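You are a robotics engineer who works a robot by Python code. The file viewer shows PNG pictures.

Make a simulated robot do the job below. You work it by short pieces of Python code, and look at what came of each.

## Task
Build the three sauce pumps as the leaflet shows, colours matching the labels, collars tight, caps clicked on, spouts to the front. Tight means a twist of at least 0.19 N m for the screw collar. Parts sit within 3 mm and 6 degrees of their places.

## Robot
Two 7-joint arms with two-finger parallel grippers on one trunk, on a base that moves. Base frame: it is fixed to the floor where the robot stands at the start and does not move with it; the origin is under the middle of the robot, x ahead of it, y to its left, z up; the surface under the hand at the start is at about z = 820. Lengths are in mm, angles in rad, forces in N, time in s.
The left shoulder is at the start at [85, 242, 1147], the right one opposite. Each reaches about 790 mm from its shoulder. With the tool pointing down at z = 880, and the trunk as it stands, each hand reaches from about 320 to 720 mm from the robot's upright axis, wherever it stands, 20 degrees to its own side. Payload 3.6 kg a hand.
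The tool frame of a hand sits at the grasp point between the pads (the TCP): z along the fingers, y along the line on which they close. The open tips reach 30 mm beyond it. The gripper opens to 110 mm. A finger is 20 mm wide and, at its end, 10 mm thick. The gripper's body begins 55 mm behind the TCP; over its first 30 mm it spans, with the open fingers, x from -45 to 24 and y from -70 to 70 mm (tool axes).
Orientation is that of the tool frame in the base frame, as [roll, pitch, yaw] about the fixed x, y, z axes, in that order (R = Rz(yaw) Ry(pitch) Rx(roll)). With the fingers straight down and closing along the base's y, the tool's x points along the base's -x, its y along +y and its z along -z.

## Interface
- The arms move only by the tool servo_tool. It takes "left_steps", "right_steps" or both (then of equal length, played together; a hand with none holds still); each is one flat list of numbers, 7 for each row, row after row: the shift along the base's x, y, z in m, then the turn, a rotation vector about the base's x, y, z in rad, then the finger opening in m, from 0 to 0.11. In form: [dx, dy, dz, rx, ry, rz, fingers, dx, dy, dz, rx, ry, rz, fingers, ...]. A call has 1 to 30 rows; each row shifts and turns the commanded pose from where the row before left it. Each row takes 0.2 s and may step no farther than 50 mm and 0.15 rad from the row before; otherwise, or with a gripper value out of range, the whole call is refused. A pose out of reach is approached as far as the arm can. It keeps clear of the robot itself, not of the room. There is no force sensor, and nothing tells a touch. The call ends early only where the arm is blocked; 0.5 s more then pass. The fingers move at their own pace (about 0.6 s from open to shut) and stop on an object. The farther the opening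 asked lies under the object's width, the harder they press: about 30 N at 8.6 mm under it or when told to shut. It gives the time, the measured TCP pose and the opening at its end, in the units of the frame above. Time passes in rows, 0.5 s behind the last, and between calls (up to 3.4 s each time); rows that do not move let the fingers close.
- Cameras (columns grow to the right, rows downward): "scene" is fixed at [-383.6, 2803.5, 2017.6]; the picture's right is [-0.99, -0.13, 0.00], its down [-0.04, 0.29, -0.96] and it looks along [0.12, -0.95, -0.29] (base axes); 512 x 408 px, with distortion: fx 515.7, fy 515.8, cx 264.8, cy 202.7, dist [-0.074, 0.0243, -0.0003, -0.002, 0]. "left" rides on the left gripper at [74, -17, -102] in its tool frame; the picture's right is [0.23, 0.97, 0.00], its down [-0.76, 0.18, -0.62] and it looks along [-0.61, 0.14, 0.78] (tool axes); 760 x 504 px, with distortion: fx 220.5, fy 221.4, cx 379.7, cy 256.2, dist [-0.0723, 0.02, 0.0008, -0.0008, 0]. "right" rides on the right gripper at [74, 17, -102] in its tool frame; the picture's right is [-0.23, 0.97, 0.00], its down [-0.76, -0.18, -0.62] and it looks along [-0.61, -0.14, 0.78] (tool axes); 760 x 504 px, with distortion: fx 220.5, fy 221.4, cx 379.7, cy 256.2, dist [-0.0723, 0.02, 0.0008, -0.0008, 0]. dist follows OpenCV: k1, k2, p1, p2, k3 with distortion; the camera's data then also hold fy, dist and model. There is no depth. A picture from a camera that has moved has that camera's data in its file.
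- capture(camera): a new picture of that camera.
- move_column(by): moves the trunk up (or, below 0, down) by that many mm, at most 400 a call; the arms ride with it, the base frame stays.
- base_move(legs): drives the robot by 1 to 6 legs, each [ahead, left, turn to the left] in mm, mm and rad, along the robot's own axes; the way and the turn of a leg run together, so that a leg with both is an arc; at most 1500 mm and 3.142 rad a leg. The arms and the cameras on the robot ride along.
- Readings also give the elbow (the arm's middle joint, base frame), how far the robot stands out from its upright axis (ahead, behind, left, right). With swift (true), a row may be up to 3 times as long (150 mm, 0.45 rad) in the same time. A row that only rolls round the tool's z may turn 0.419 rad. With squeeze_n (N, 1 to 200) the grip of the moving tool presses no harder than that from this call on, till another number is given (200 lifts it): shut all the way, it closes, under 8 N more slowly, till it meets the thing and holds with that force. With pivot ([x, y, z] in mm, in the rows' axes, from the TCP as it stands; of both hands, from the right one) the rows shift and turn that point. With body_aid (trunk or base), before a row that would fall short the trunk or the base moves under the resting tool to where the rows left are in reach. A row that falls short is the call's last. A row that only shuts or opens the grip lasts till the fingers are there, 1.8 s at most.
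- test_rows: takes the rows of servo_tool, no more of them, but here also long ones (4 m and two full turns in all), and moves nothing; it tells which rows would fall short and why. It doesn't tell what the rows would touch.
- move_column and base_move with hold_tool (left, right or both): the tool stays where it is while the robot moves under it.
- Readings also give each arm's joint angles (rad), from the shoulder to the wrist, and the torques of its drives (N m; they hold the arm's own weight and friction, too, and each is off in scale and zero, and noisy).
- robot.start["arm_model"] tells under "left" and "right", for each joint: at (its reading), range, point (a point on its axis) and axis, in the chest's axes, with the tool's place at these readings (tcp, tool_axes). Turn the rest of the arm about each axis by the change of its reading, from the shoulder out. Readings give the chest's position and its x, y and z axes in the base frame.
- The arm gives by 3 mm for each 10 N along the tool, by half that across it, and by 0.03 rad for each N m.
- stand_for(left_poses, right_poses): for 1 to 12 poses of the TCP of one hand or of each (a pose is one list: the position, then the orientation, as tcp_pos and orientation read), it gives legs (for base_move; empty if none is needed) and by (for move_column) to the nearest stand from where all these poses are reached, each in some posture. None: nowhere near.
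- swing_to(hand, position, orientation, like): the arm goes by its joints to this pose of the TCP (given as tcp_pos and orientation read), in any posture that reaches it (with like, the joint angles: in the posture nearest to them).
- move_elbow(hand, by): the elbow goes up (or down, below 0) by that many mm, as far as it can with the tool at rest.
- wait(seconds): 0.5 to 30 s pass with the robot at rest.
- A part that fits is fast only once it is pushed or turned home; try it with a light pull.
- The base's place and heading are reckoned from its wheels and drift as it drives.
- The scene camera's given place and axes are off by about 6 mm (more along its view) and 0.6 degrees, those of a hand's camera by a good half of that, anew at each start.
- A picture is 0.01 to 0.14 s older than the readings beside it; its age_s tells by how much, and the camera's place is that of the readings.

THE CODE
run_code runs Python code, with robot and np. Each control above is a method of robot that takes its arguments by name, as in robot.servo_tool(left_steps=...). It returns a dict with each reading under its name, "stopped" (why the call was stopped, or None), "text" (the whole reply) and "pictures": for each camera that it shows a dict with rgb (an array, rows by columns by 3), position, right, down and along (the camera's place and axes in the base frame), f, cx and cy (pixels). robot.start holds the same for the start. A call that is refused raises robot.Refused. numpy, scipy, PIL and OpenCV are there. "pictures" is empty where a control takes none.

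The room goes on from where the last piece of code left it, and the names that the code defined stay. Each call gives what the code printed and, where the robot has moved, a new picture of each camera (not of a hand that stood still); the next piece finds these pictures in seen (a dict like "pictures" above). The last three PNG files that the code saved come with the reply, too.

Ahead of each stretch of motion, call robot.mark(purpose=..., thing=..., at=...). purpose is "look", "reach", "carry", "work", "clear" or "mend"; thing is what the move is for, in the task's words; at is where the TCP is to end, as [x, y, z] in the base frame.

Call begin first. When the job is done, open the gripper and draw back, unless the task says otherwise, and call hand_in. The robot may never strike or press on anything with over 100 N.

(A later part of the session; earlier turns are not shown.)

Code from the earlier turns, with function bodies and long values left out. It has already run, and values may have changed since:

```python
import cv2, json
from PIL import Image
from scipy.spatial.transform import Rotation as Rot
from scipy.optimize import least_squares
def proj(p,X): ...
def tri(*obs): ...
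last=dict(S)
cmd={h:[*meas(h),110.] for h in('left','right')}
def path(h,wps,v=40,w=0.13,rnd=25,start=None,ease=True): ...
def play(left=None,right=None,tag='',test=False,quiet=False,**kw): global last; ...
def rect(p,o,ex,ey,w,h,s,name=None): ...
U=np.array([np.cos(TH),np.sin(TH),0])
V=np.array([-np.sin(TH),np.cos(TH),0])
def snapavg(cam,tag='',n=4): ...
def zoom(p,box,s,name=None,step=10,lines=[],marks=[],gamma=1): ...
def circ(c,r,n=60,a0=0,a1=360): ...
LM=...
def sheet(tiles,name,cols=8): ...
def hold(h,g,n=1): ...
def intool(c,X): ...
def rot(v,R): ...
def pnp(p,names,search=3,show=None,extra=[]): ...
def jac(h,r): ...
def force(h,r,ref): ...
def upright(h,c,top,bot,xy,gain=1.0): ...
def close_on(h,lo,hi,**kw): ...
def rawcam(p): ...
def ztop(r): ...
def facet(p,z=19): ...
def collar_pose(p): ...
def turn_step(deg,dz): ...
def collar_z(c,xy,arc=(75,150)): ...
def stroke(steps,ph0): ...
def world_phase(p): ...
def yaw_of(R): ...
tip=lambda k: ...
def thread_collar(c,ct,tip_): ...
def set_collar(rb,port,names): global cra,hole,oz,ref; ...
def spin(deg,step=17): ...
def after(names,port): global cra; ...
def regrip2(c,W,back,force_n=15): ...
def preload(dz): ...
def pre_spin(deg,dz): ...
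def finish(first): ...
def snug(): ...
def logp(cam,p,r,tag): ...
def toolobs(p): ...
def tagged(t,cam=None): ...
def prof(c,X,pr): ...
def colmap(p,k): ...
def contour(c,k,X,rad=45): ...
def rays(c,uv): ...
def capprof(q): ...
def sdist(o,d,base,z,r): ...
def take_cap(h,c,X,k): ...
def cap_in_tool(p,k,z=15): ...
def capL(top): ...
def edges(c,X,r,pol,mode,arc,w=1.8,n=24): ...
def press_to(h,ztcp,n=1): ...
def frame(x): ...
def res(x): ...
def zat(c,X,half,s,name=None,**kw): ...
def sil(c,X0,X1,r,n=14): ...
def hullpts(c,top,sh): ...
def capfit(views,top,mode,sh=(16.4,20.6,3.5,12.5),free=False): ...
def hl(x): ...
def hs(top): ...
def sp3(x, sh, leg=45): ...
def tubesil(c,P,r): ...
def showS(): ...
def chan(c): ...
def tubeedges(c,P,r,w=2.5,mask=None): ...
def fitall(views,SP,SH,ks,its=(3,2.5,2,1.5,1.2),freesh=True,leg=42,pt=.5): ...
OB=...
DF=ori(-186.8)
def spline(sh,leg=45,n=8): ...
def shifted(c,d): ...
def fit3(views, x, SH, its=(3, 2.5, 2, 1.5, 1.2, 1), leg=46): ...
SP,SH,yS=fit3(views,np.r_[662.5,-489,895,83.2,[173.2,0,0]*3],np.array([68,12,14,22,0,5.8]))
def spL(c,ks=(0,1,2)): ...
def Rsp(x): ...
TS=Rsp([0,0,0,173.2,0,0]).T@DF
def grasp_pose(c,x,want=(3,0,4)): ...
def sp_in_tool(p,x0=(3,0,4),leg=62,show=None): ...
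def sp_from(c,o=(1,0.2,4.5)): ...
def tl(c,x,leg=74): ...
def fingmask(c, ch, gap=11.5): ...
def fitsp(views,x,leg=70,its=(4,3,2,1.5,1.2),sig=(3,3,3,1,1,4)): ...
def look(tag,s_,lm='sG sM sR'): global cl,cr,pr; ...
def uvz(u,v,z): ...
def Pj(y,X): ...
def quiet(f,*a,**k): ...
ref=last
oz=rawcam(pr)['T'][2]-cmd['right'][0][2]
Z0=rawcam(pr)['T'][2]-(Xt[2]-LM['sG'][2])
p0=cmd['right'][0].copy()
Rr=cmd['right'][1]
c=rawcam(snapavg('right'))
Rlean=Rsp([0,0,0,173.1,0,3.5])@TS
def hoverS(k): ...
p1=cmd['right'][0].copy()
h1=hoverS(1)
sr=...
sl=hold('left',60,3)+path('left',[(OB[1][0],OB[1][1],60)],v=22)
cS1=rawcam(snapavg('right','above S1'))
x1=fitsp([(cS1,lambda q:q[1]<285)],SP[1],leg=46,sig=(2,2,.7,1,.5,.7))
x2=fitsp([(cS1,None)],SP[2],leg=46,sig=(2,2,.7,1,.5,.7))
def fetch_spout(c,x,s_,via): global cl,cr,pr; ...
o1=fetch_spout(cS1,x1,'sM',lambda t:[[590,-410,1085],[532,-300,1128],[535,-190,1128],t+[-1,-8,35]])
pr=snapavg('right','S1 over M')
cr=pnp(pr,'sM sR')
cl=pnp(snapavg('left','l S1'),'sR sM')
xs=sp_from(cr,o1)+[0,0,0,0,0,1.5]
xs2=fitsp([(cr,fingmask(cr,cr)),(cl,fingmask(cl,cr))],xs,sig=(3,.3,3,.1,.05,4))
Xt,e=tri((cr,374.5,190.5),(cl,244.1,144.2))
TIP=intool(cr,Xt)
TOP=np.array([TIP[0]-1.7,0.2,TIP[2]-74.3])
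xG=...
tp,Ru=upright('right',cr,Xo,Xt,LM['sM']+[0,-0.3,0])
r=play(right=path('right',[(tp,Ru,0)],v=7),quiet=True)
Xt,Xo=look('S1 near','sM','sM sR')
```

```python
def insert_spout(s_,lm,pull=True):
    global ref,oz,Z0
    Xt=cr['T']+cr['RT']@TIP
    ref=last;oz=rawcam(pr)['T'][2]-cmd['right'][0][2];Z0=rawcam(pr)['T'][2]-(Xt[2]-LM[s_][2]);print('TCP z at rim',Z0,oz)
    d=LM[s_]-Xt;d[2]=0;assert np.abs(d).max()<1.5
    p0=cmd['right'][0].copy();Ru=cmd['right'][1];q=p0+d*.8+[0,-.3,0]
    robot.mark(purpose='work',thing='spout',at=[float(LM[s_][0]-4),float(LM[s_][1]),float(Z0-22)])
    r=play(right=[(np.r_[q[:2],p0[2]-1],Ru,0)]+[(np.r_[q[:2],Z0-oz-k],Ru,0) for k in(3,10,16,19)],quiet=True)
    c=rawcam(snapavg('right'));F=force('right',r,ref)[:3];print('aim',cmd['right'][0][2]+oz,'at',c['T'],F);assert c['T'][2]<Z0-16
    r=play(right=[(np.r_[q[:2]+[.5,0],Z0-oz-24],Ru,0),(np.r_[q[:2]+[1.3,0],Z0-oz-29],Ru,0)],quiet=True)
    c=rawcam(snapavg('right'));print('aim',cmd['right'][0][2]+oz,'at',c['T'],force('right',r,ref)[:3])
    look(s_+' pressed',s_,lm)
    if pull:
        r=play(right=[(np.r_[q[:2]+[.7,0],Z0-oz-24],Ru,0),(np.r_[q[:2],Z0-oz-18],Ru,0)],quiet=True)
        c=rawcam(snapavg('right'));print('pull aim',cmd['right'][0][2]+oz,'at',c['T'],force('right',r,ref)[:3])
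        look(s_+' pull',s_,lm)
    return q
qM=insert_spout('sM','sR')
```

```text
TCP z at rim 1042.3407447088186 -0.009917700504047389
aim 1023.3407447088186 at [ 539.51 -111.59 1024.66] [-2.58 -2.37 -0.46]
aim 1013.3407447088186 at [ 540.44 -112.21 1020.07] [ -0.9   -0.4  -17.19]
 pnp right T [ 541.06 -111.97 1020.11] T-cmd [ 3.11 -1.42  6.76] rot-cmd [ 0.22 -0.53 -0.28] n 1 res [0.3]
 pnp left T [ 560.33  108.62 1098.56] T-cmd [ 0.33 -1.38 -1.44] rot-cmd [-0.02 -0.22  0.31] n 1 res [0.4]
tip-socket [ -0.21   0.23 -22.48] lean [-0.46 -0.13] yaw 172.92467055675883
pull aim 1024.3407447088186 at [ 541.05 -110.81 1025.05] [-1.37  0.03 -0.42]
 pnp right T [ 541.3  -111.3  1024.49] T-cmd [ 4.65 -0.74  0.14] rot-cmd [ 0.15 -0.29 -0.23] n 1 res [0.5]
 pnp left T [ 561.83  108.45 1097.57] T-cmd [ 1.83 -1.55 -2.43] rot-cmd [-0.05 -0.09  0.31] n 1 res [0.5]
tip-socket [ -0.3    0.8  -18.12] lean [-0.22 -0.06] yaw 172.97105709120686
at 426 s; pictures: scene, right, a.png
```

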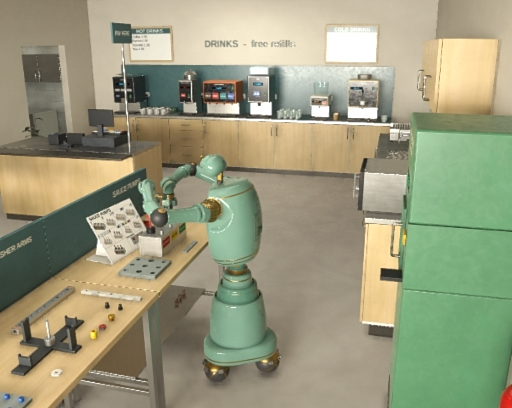

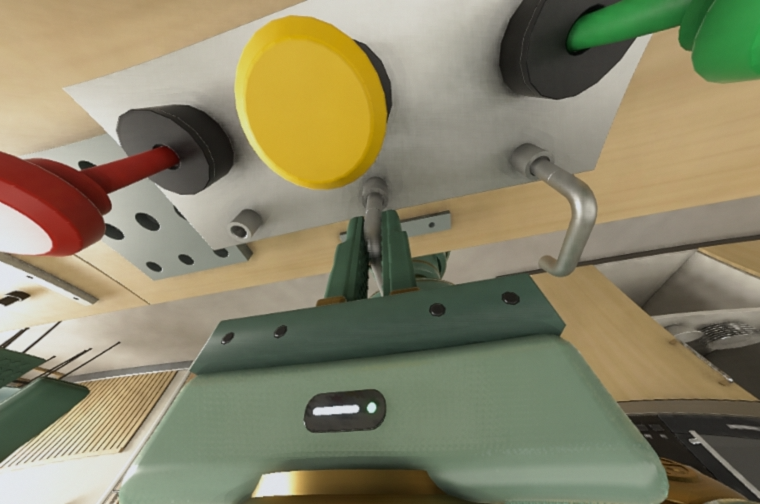

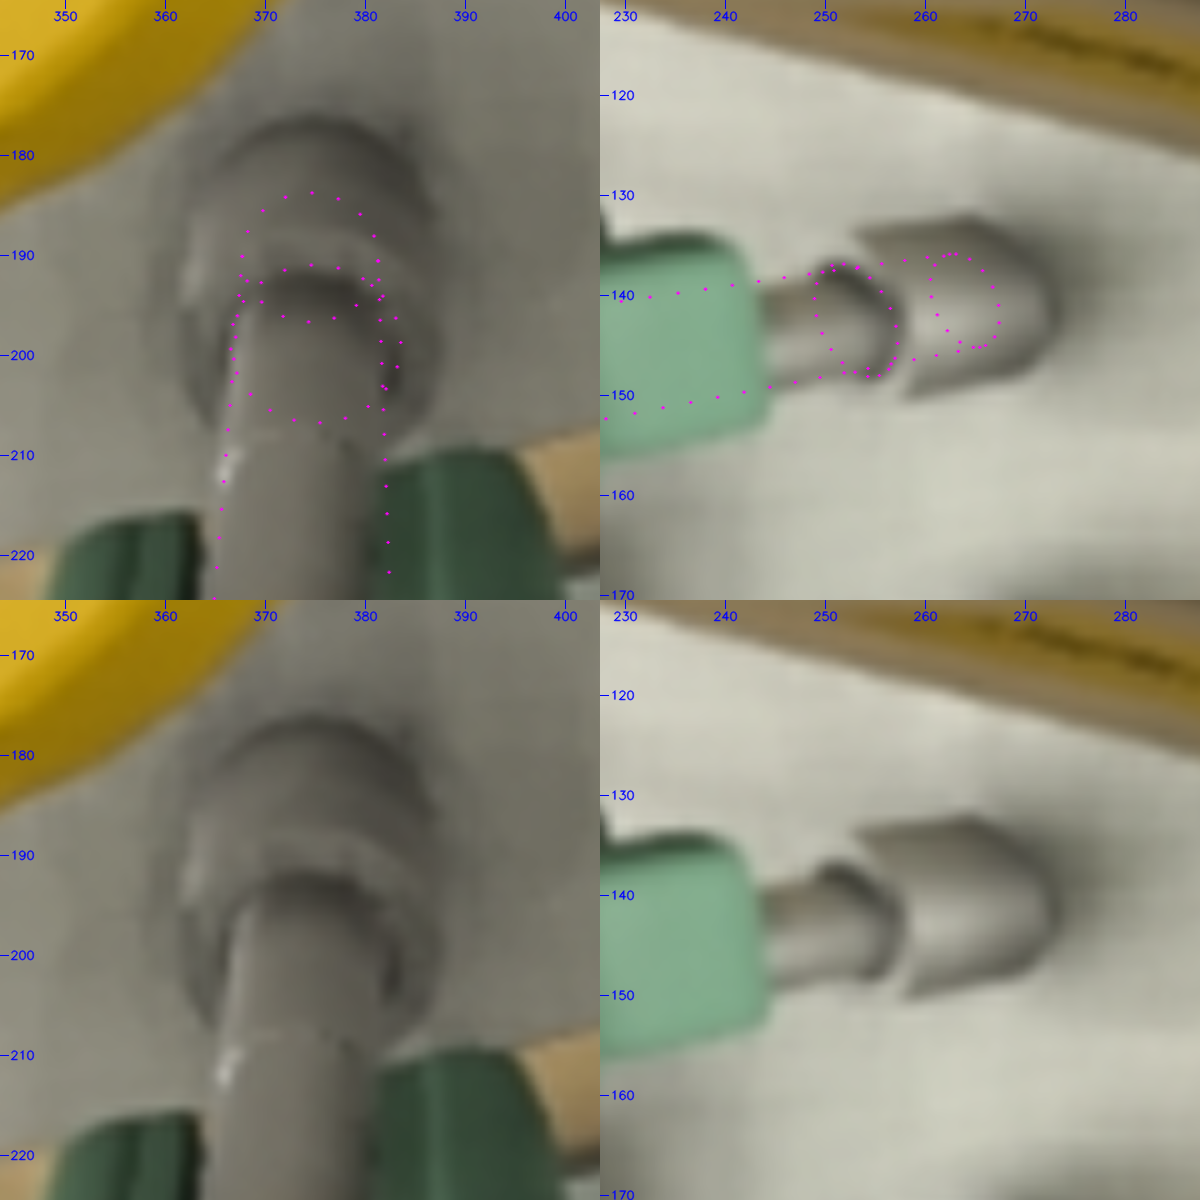

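```python
def seat_release(q,s_):
    Rr=cmd['right'][1]
    robot.mark(purpose='work',thing='spout',at=[float(LM[s_][0]-4),float(LM[s_][1]),float(Z0-22)])
    r=play(right=[(np.r_[q[:2]+[.3,-.4],Z0-oz-24],Rr,0)],quiet=True)
    c=rawcam(snapavg('right'));print('at',c['T'],force('right',r,ref)[:3])
    robot.mark(purpose='clear',thing='spout',at=[float(LM[s_][0]-4),float(LM[s_][1]),1080])
    r=play(right=hold('right',32),quiet=True);print('gap',r['right_finger_gap']);assert r['right_finger_gap']>25
seat_release(qM,'sM')
p1=cmd['right'][0].copy();Rr=cmd['right'][1]
robot.mark(purpose='reach',thing='spout',at=list(SP[2][:3]+[-3,0,4]))
h2=hoverS(2)
sr=path('right',[(p1+[0,0,30],Rr,32)],v=16)[:-1]+path('right',[(p1+[0,0,66],Rr,32),([530,-270,1085],DF,32),([590,-440,1050],DF,32),(h2+[-2,3,35],Rlean,32),(h2,Rlean,32)],v=40,rnd=20,start=(p1+[0,0,25],Rr,32))
sl=hold('left',60,3)+path('left',[(OB[2][0],OB[2][1],60)],v=22)
r=play(right=sr,left=sl);print([l for l in r['text'].split('\n') if 'reach' in l])
cS2=rawcam(snapavg('right','above S2'));cl=pnp(snapavg('left','OB2'),'sR')
x2=fitsp([(cS2,lambda q:q[1]<285)],SP[2],leg=46,sig=(2,2,.7,1,.5,.7));print(SP[2])
xM=np.r_[LM['sM'][:2]-[2,0],1015.7,173.2,0,2]
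sheet([zat(cl,xM[:3]-[25,60,20],75,4,lines=tl(cl,xM,52)+tl(cl,np.r_[LM['sG'][:2]-[2,0],xM[2:]],52)),zoom(cS2,[320,150,470,300],4,step=20,lines=tl(cS2,x2,50))],'a.png',2)
```

```text
at [ 540.81 -110.98 1020.64] [-2.81 -1.7  -4.75]
gap 32.2
 t=431.3 left tcp [ 561.3  236.4 1088.4] err [ 1.3  1.4 -1.6] rot [-0.05 -0.11  0.28] gap 60.4 j [ 1.9   1.38 -1.33  1.96  2.78 -2.13  1.36] tq [ 8.57 -1.9   6.47 -2.14  0.33  0.52  0.09]
 t=431.3 right tcp [ 645.7 -559.7  932.6] err [1.72 1.94 0.93] rot [ 0.07 -0.18  0.14] gap 32.2 j [ 1.98  0.95 -2.03  1.26 -1.82  1.53 -0.18] tq [14.33 -0.17  7.18 -1.38 -0.11 -0.08 -0.11]
[]
 pnp left T [ 562.16  234.19 1088.  ] T-cmd [ 2.16 -0.81 -2.  ] rot-cmd [-0.05 -0.12  0.31] n 1 res [0.5]
 fitsp [ 652.22 -563.04  897.67  173.14   -1.11    2.99] med 0.17 [45]
[ 653.07 -563.26  896.92  173.16    0.02    3.06]
at 431 s; pictures: scene, right, left, a.png
```

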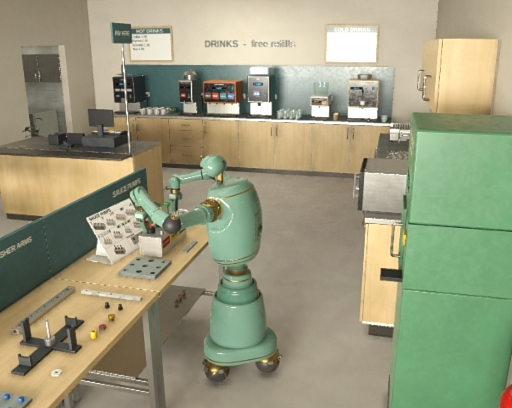

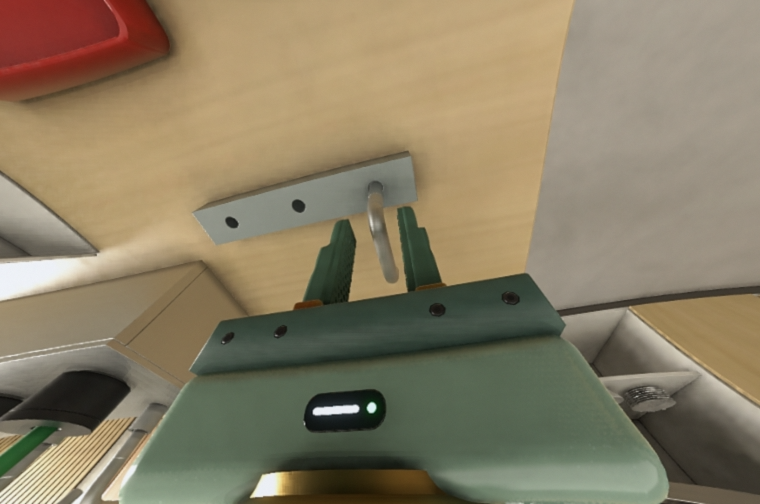

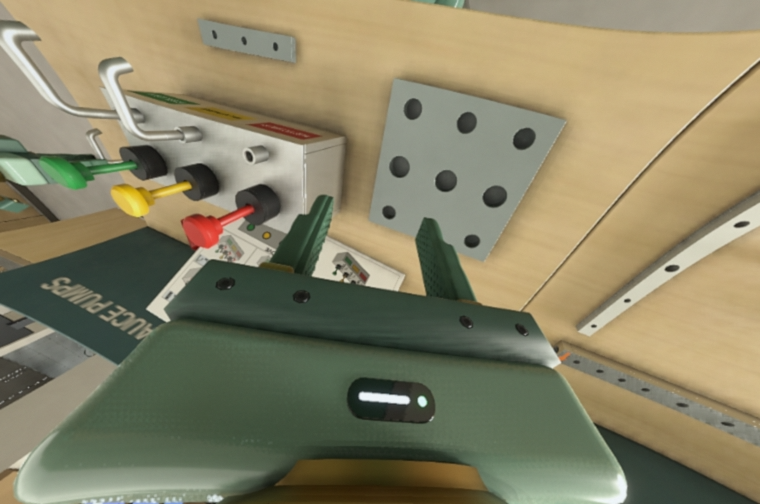

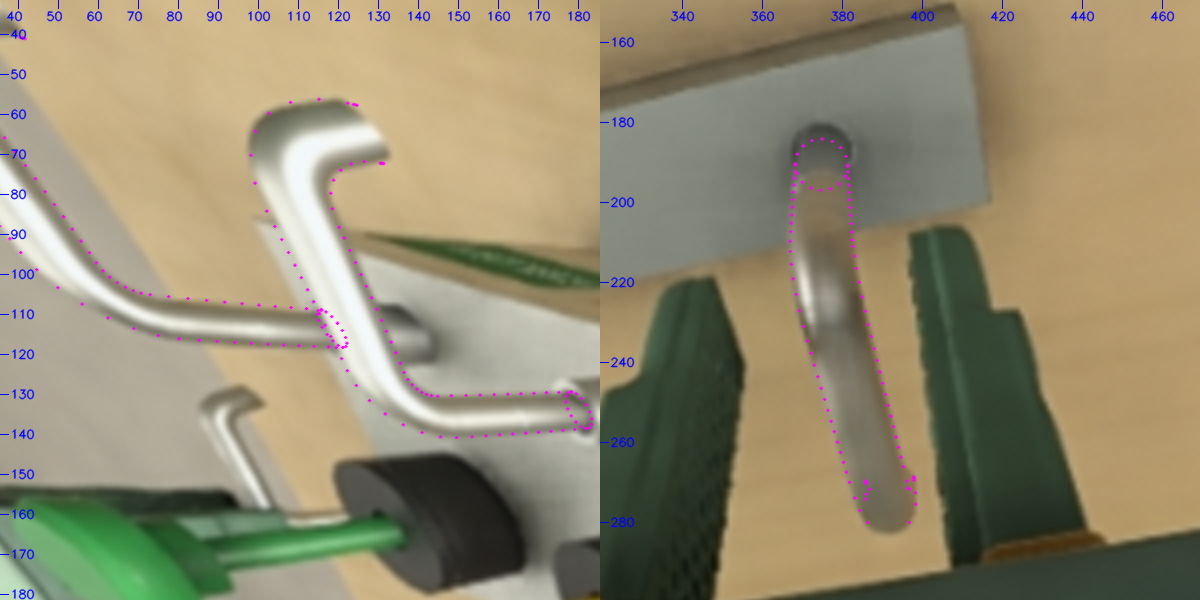

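```python
o2=fetch_spout(cS2,x2,'sR',lambda t:[[590,-450,1085],[532,-310,1128],[548,-66,1128],t+[-1,-8,35]])
pr=snapavg('right','S2 over R');cr=pnp(pr,'sR');cl=pnp(snapavg('left','l S2'),'sR')
o2[1]=0.2
xs=sp_from(cr,o2)+[0,0,0,0,0,1.5]
xs2=fitsp([(cr,fingmask(cr,cr)),(cl,fingmask(cl,cr))],xs,sig=(3,.3,3,.1,.05,4))
print(intool(cr,xs2[:3]),intool(cr,sp3(xs2,SH,74.3)[0]))
sheet([zat(cr,xs[:3]-[0,0,60],30,10,lines=tl(cr,xs2,74.3)+[circ(LM['sR'],6.7,20)]),zat(cl,xs[:3]-[20,0,40],60,5,lines=tl(cl,xs2,74.3)+[circ(LM['sR'],6.7,20)]),zat(cr,xs[:3]-[0,0,60],30,10),zat(cl,xs[:3]-[0,0,70],25,12,lines=tl(cl,xs2,74.3))],'a.png',2)
print(proj(cr,sp3(xs2,SH,74.3)[0]),proj(cl,sp3(xs2,SH,74.3)[0]))
```

```text
O in tool [1.26 0.11 3.64]
 t=433.0 right tcp [ 649.  -560.4  900.7] err [ 3.12  1.88 -0.4 ] rot [ 0.36 -0.1   0.22] gap 11.2 j [ 1.9   0.93 -2.01  1.23 -1.81  1.47 -0.17] tq [14.12 -0.61  7.09 -1.65 -0.03 -0.14 -0.16]
 t=438.0 right tcp [ 556.    13.9 1056.8] err [1.03 0.95 1.6 ] rot [ 0.03 -0.06 -0.08] gap 11.2 j [ 2.16 -0.18 -1.71  1.31 -1.67  1.79  0.89] tq [12.47  5.52  7.01 -2.7  -0.08  0.05 -0.12]
[]
 pnp right T [ 558.21   11.36 1056.86] T-cmd [ 3.23 -1.59  1.66] rot-cmd [-0.11 -0.05 -0.06] n 1 res [0.4]
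 pnp left T [ 562.42  234.34 1087.7 ] T-cmd [ 2.42 -0.66 -2.3 ] rot-cmd [-0.02 -0.11  0.31] n 1 res [0.6]
 fitsp [ 569.78    8.44 1046.3   173.08    0.11   -9.31] med 0.6 [9, 35]
[12.05  1.49 10.32] [ 1.48  1.5  83.86]
[[377.28 192.16]] [[241.39 154.19]]
at 438 s; pictures: scene, right, a.png
```

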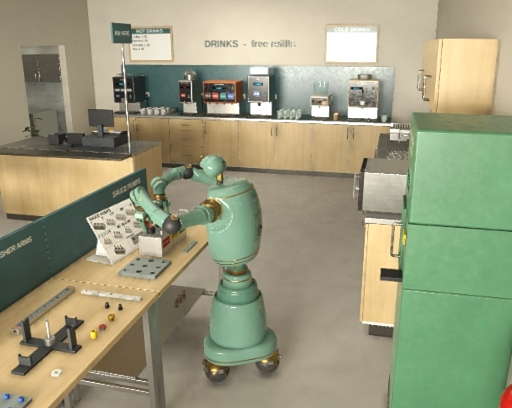

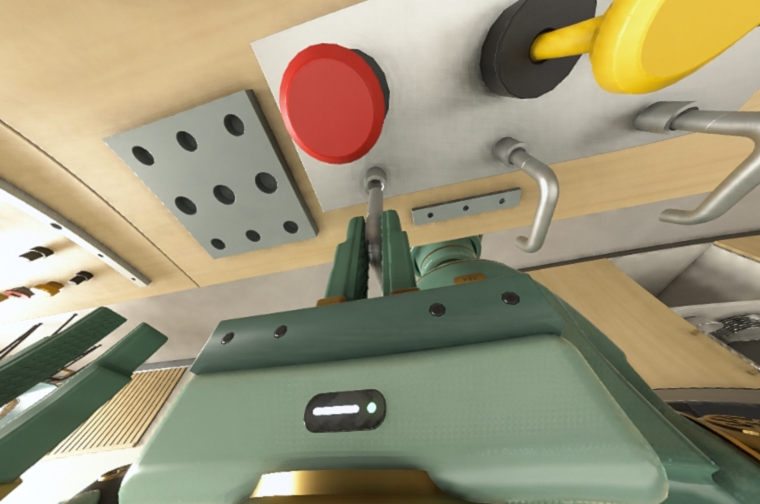

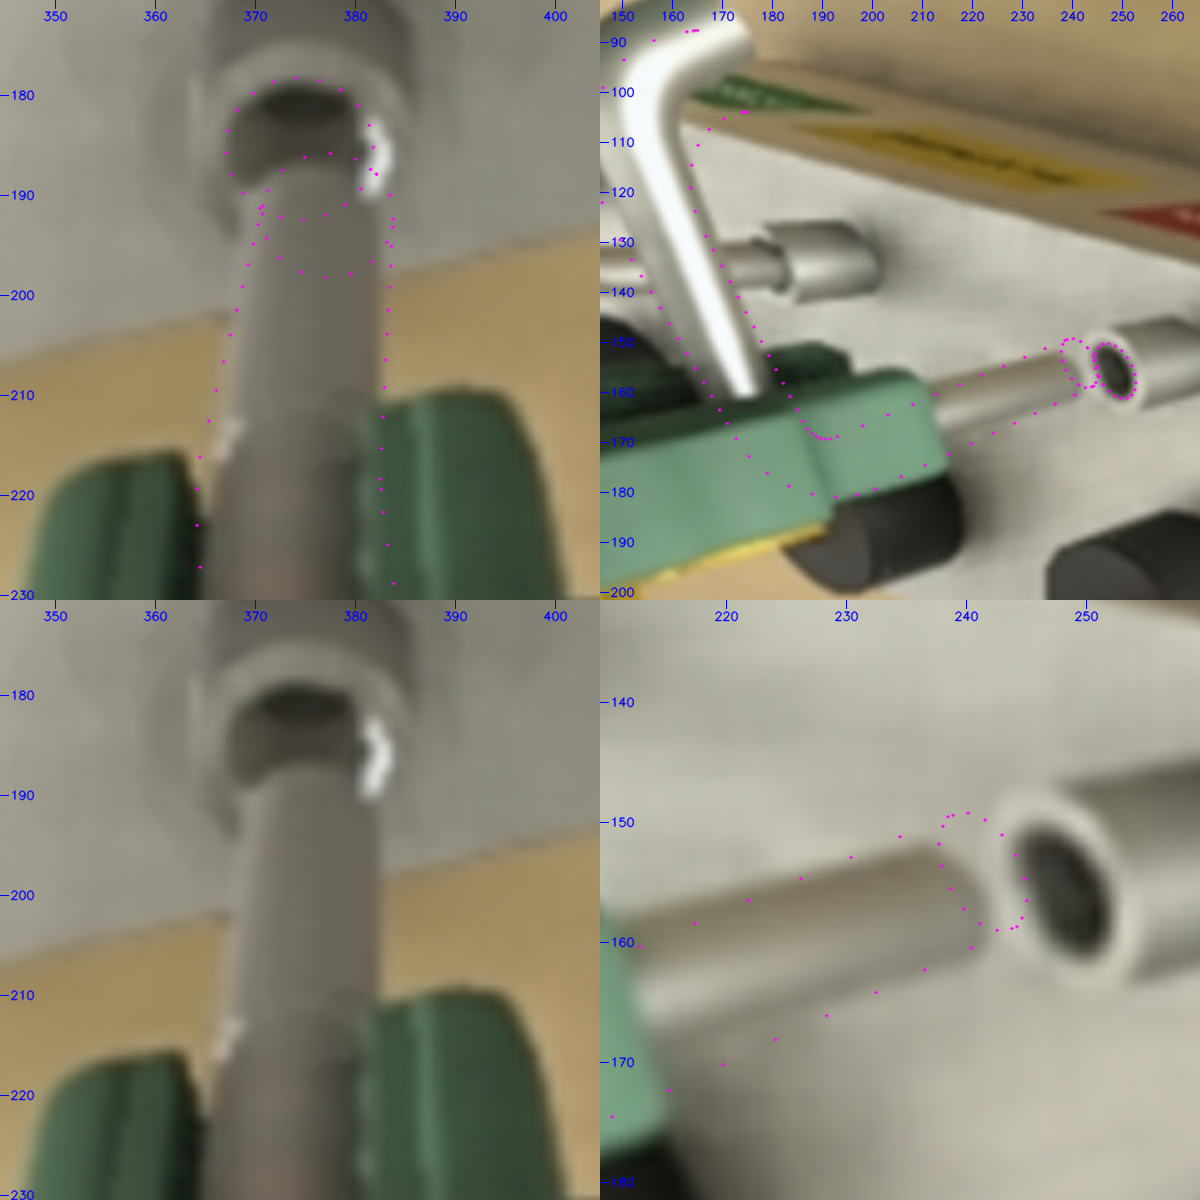

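```python
Xt,e=tri((cr,375.2,193.1),(cl,238.4,156.6));print(Xt,e,intool(cr,Xt),'vs socket',Xt-LM['sR'])
TIP=intool(cr,Xt);TIP[1]=0.15;TOP=np.array([TIP[0]-1.7,0.2,TIP[2]-74.3])
Xt=cr['T']+cr['RT']@TIP;Xo=cr['T']+cr['RT']@TOP;print(np.degrees((Xo-Xt)[:2]/74))
x=sp_from(cr,TOP)+[0,0,0,0,0,1.3]
L_=lambda c: sil(c,Xt,Xo,5.8,20)+[circ(Xt,5.8,16),circ(LM['sR'],6.7,20)]
sheet([zat(cr,Xt+[0,0,10],30,10,lines=L_(cr)),zat(cl,Xt+[0,0,10],25,12,lines=L_(cl)),zat(cl,x[:3]-[20,0,40],60,5,lines=tl(cl,x,74.3))],'a.png',2)
```

```text
[559.78  10.73 978.8 ] [0.3, 0.3] [ 3.19  0.3  78.01] vs socket [-1.3  -0.52 14.65]
[-0.17  0.08]
at 438 s; pictures: a.png
```

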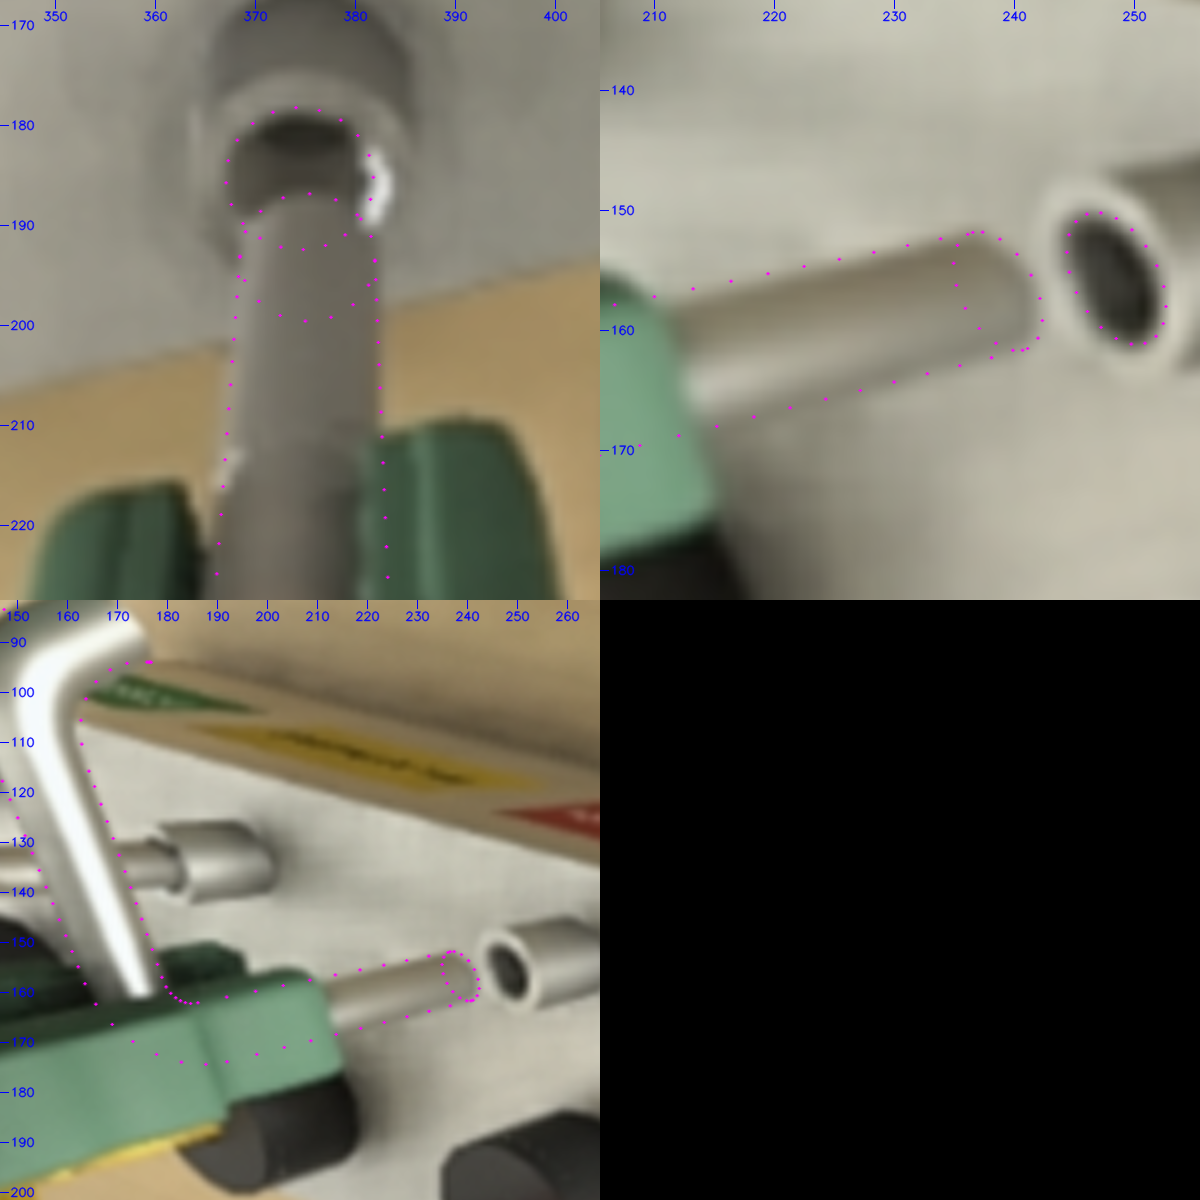

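```python
tp,Ru=upright('right',cr,Xo,Xt,LM['sR']+[-0.2,-0.1,0]);tp[2]-=Xt[2]-LM['sR'][2]-4.5
r=play(right=path('right',[(tp,Ru,0)],v=7),quiet=True)
Xt,Xo=look('S2 near','sR','sR')
```

```text
upright: turn [ 0.08  0.17 -0.  ] shift [1.31 0.16 0.  ]
 pnp right T [ 560.49   11.19 1045.85] T-cmd [ 4.2  -1.92  0.79] rot-cmd [-0.21 -0.21 -0.11] n 1 res [0.4]
 pnp left T [ 562.12  234.59 1087.51] T-cmd [ 2.12 -0.41 -2.49] rot-cmd [-0.03 -0.1   0.3 ] n 1 res [0.6]
tip-socket [ 0.98 -0.58  3.64] lean [-0.16  0.1 ] yaw 173.08410402798293
at 439 s; pictures: scene, right, a.png
```

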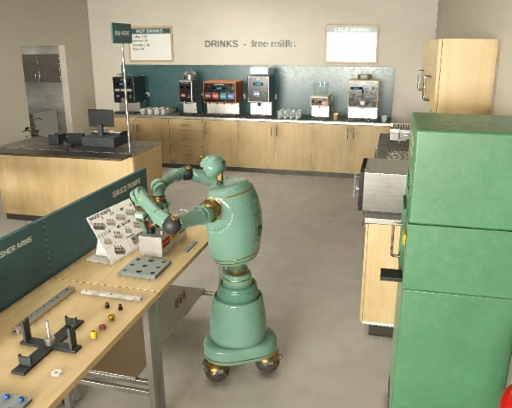

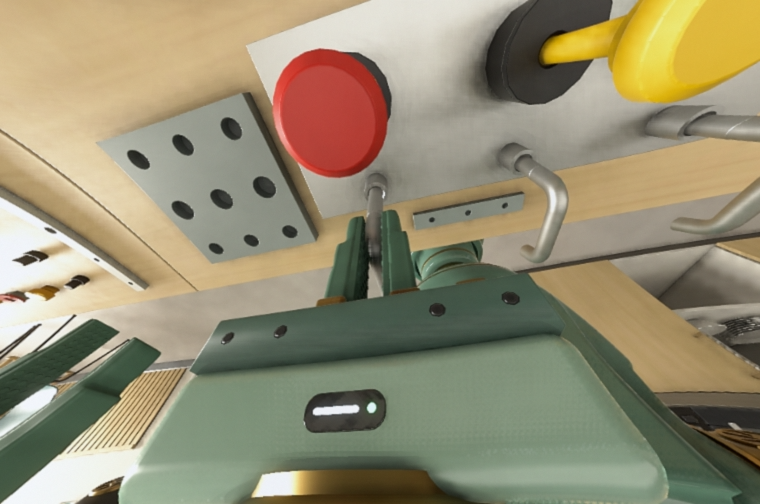

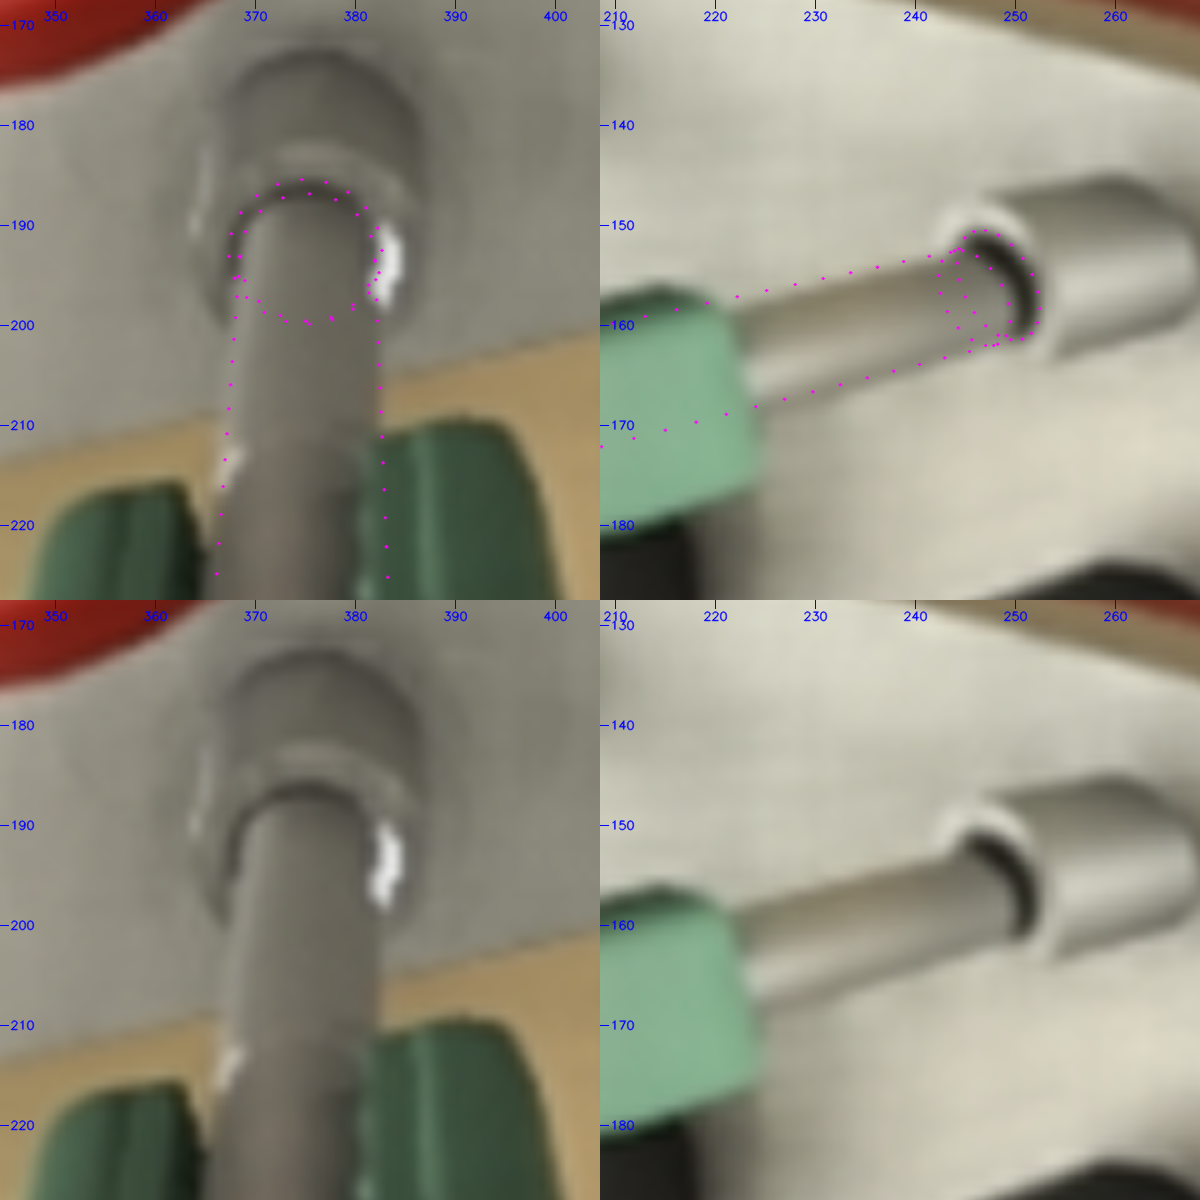

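```python
TIP0=TIP.copy();TIP=TIP-[0.4,0,0]
qR=insert_spout('sR','sR',pull=False)
```

```text
TCP z at rim 1042.4509549279574 1.0461083296700053
aim 1023.4509549279574 at [ 559.24   11.82 1023.67] [ 1.88 -0.45  0.39]
aim 1013.4509549279574 at [ 558.61   12.01 1020.29] [  6.03   2.32 -14.8 ]
 pnp right T [ 559.68   12.5  1019.99] T-cmd [ 2.56 -0.73  7.58] rot-cmd [-0.06 -0.05 -0.1 ] n 1 res [0.6]
 pnp left T [ 560.07  234.33 1088.68] T-cmd [ 0.07 -0.67 -1.32] rot-cmd [-0.01 -0.21  0.3 ] n 1 res [0.4]
tip-socket [ -0.45   0.99 -22.21] lean [ 0.31 -0.08] yaw 173.1046856141384
at 441 s; pictures: scene, right, a.png
```

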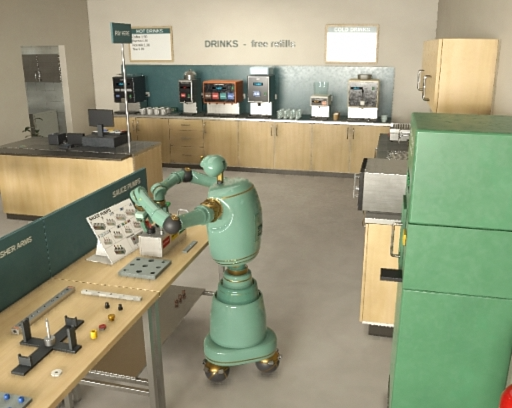

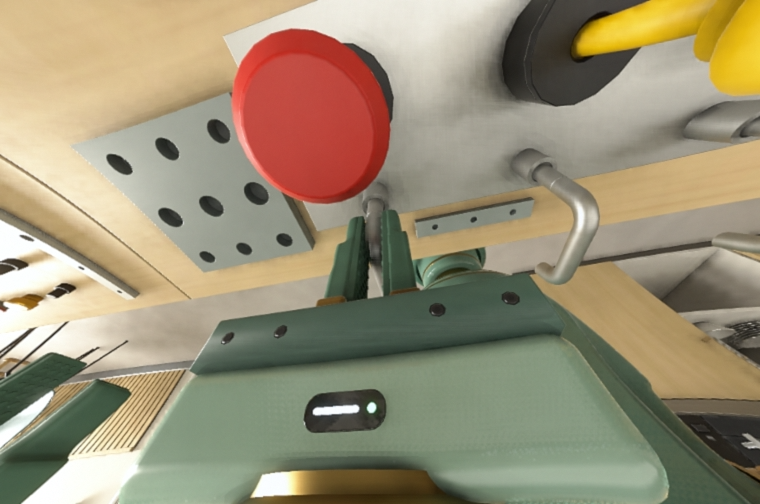

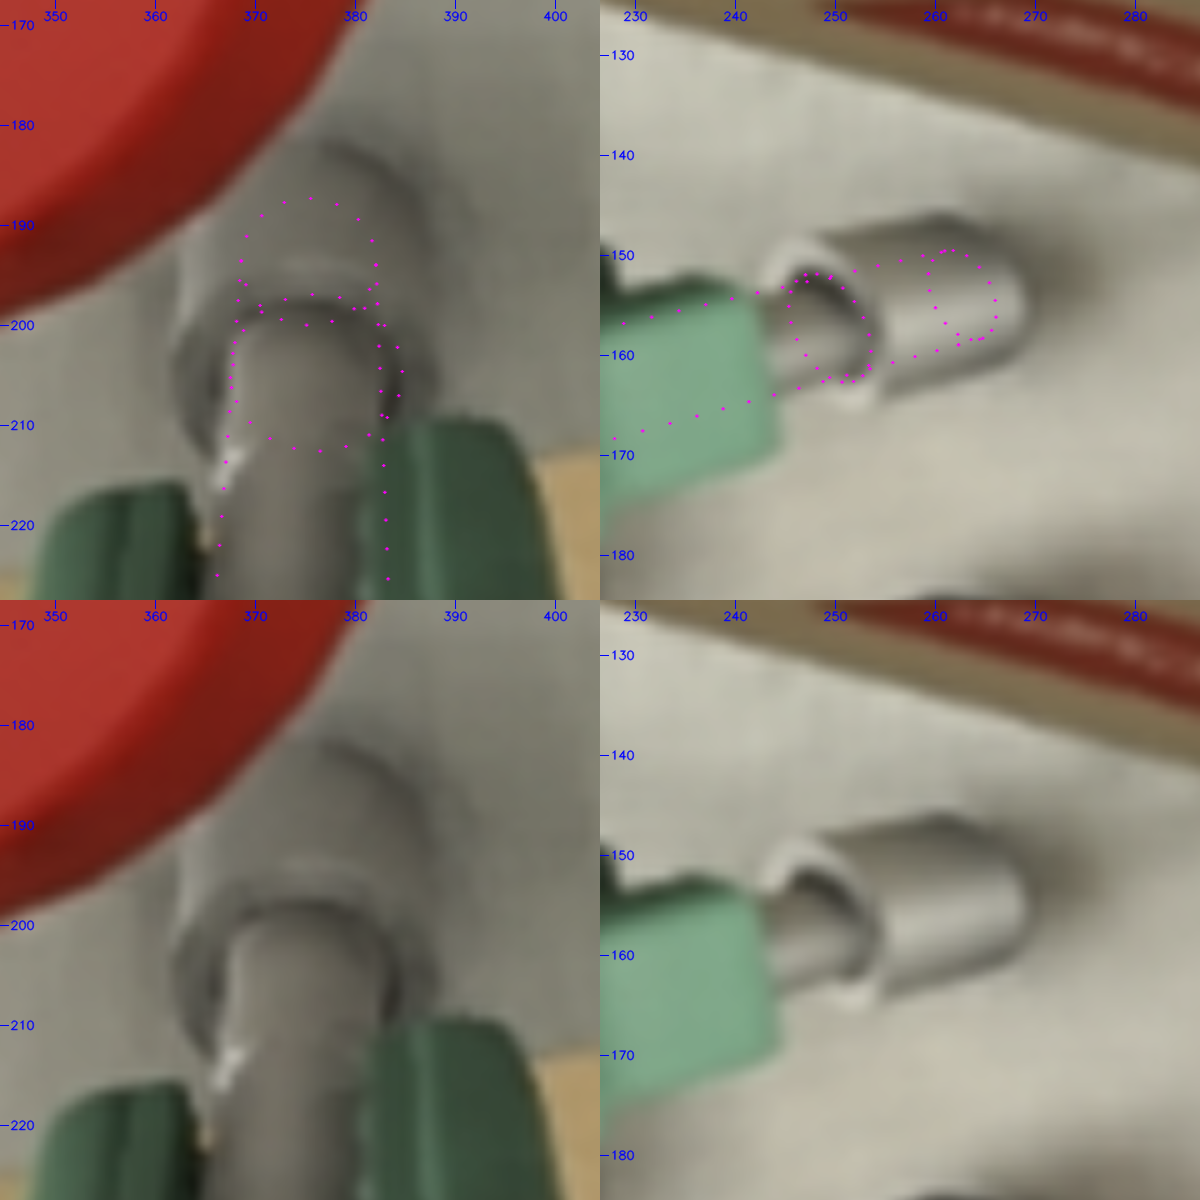

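```python
seat_release(qR+[-.5,-.3,0],'sR')
p1=cmd['right'][0].copy();Rr=cmd['right'][1]
robot.mark(purpose='clear',thing='spout',at=[460,-130,1170])
sr=path('right',[(p1+[0,0,30],Rr,32)],v=16)[:-1]+path('right',[(p1+[0,0,85],Rr,36),([460,-130,1170],DF,70)],v=38,rnd=25,start=(p1+[0,0,25],Rr,32))
r=play(right=sr);print([l for l in r['text'].split('\n') if 'reach' in l])
pF=snapavg('right','final R',6);cF=rawcam(pF);pFl=snapavg('left','final L',6);cFl=rawcam(pFl)
o=uvz(470,170,0)
def topview(c,z): return rect(c,uvz(690,160,z),-V,-U,420,240,3)
im=topview(cF,1016)
for k in('sR','sM','sG'):
    x=int((160-LM[k]@V)*3);cv2.line(im,(x,0),(x,719),(255,0,255),1)
Image.fromarray(im).save('a.png')
zoom(pFl,[0,0,380,280],3.2,'b.png',step=0);None
```

```text
at [ 558.58   11.8  1020.49] [ 2.22 -1.07 -5.04]
gap 32.4
 t=444.6 right tcp [ 460.9 -126.9 1171.3] err [0.9 3.1 1.3] rot [ 0.3  -0.21 -0.02] gap 70.0 j [ 2.42  0.33 -1.53  1.88 -1.54  1.96  0.95] tq [10.    2.88  5.72 -4.29  0.07  0.2  -0.23]
[]
at 445 s; pictures: scene, right, a.png, b.png
```

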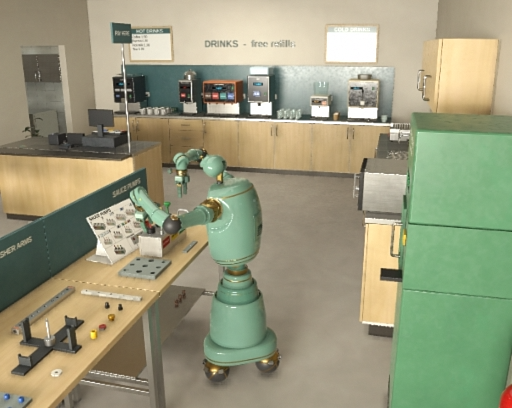

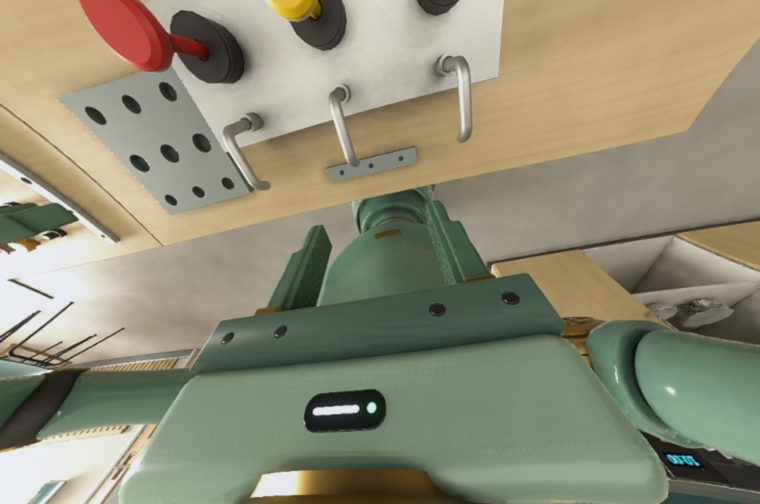

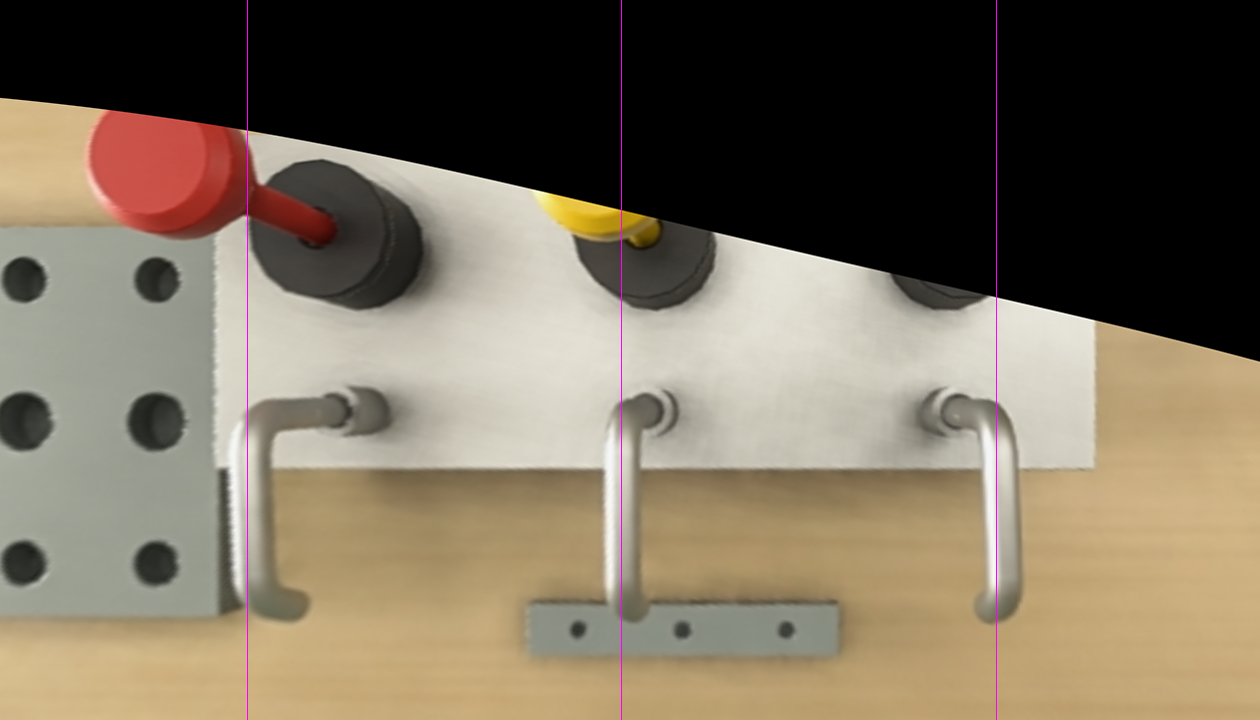

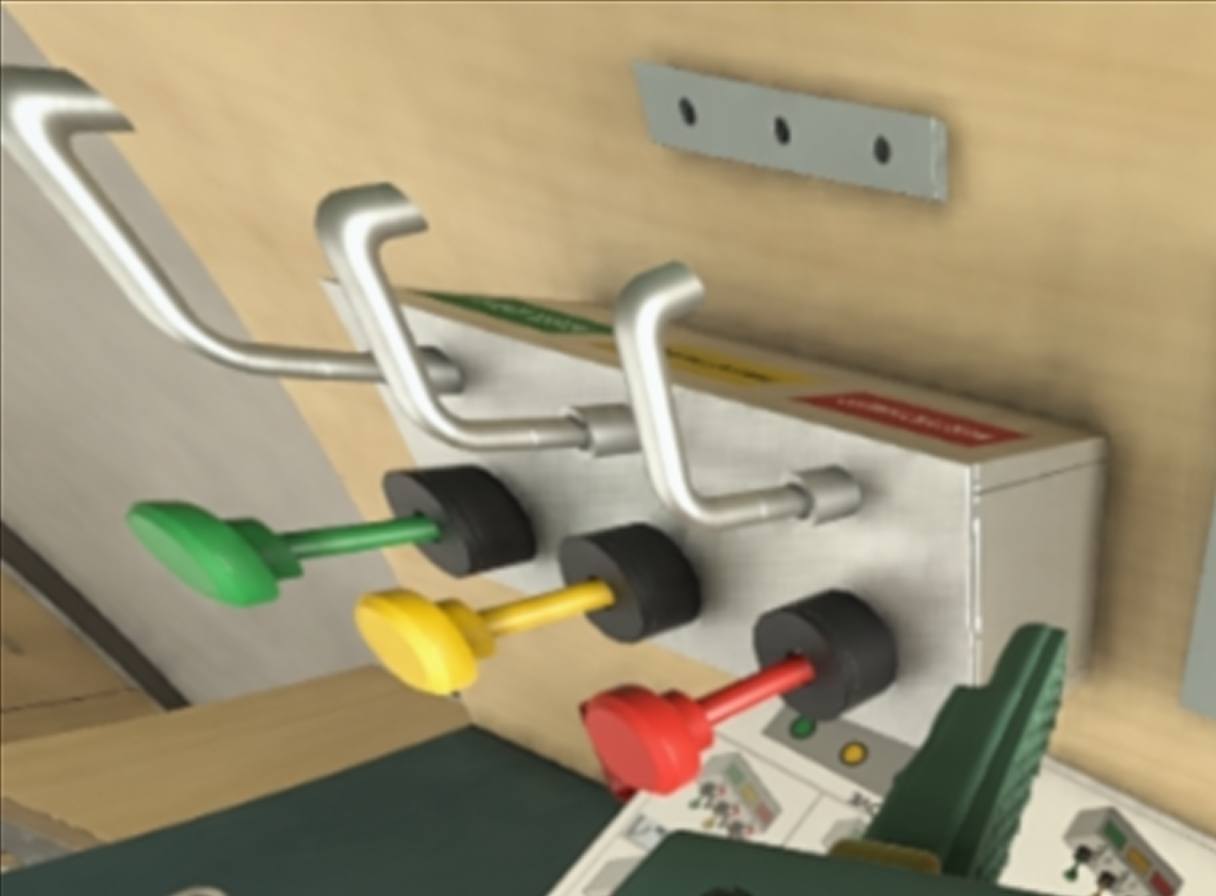

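```python
def sockpose(k,a):
    # a: depth of O, yaw, tilts; the leg pivots about the middle of the bore
    Rm=Rot.from_euler('z',a[1],degrees=True)*Rot.from_rotvec(np.radians([a[2],a[3],0]))
    H=np.r_[LM[k][:2],953.];return np.r_[H+Rm.apply([0,0,a[0]-953]),a[1:]]
KS=['sR','sM','sG']
def fitfinal(views,its=(3,2.5,2,1.5,1.2,1),leg=46):
    S0=np.array([68,13,20,22,0,5.8]);nv=len(views);y=np.r_[[1015.6,173.2,0,2]*3,S0,np.zeros(3*nv)]
    for w in its:
        ob=[]
        for i,(c,kk,sg,m) in enumerate(views):
            chan(c)
            for k in kk: ob.append((i,k)+tubeedges(shifted(c,y[18+3*i:21+3*i]),sp3(sockpose(KS[k],y[4*k:4*k+4]),y[12:18],leg),y[17],w,m))
        def f(y):
            o=[];Pk=[sp3(sockpose(KS[k],y[4*k:4*k+4]),y[12:18],leg) for k in range(3)]
            for i,k,ok,E,n,sc in ob:
                c=shifted(views[i][0],y[18+3*i:21+3*i]);q=proj(c,tubesil(c,Pk[k],y[17])[0]);o.append((((q-E)*n).sum(1)/np.maximum(1,sc*.7))[ok])
            return np.concatenate(o)
        def g(y):
            r_=f(y);r_=np.sign(r_)*.4*np.sqrt(np.log1p((r_/.4)**2))
            return np.r_[r_,(y[12:18]-S0)*[.1,.1,.1,10,3,1],(y[18:].reshape(-1,3)/np.array([v[2] for v in views])[:,None]).ravel()]
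        y=least_squares(g,y,max_nfev=12).x
    print('med',np.median(abs(f(y))).round(2),'shape',y[12:18],'shifts',y[18:].reshape(-1,3).round(1).tolist())
    for k in range(3):
        a=y[4*k:4*k+4];Rm=Rot.from_euler('z',a[1]-173.2,degrees=True)*Rot.from_rotvec(np.radians([a[2],a[3],0]))
        print(KS[k],'O z %.1f yaw off %.1f side lean %.1f forward lean %.1f total %.1f'%(a[0],a[1]-173.2,a[2],a[3],np.degrees(Rm.magnitude())))
    return y
print('housing yaw',np.degrees(np.arctan2(*(LM['sR']-LM['sG'])[[1,0]]))+90)
vw=[(cF,(0,1,2),1.5,None),(cFl,(0,1),1.5,None),(quiet(pnp,tagged('S2 over R'),'sR'),(1,2),1,None),(quiet(pnp,tagged('S1 over M'),'sM sR'),(2,),1,None),(quiet(pnp,tagged('OB1'),'sR sM'),(2,),1,None),(quiet(pnp,tagged('sM pull'),'sR'),(2,),1,None)]
yF=fitfinal(vw)
def fl(i): 
    c=shifted(vw[i][0],yF[18+3*i:21+3*i]);return c,[tubesil(c,sp3(sockpose(KS[k],yF[4*k:4*k+4]),yF[12:18],50),yF[17])[0] for k in vw[i][1]]
c,L=fl(0);a=zoom(c,[200,40,500,200],4,step=20,lines=L)
c,L=fl(3);b=zoom(c,[460,120,610,270],4,step=20,lines=L);c,L=fl(4);d=zoom(c,[80,20,230,170],4,step=20,lines=L)
Image.fromarray(np.vstack([a,np.hstack([b,d])])).save('a.png')
```

```text
housing yaw 172.9391498909858
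med 0.23 shape [68.75 14.53 19.02 22.    0.03  5.98] shifts [[1.2, 0.2, 0.3], [0.3, -0.0, 0.1], [-0.5, 0.3, -0.6], [-0.1, 0.5, -0.2], [-0.8, -0.3, 0.4], [0.2, -0.2, 0.1]]
sR O z 1016.3 yaw off 0.5 side lean 0.3 forward lean 3.4 total 3.4
sM O z 1016.3 yaw off -0.3 side lean 0.3 forward lean 3.0 total 3.0
sG O z 1016.0 yaw off 3.0 side lean 0.0 forward lean 2.6 total 4.0
at 445 s; pictures: a.png
```

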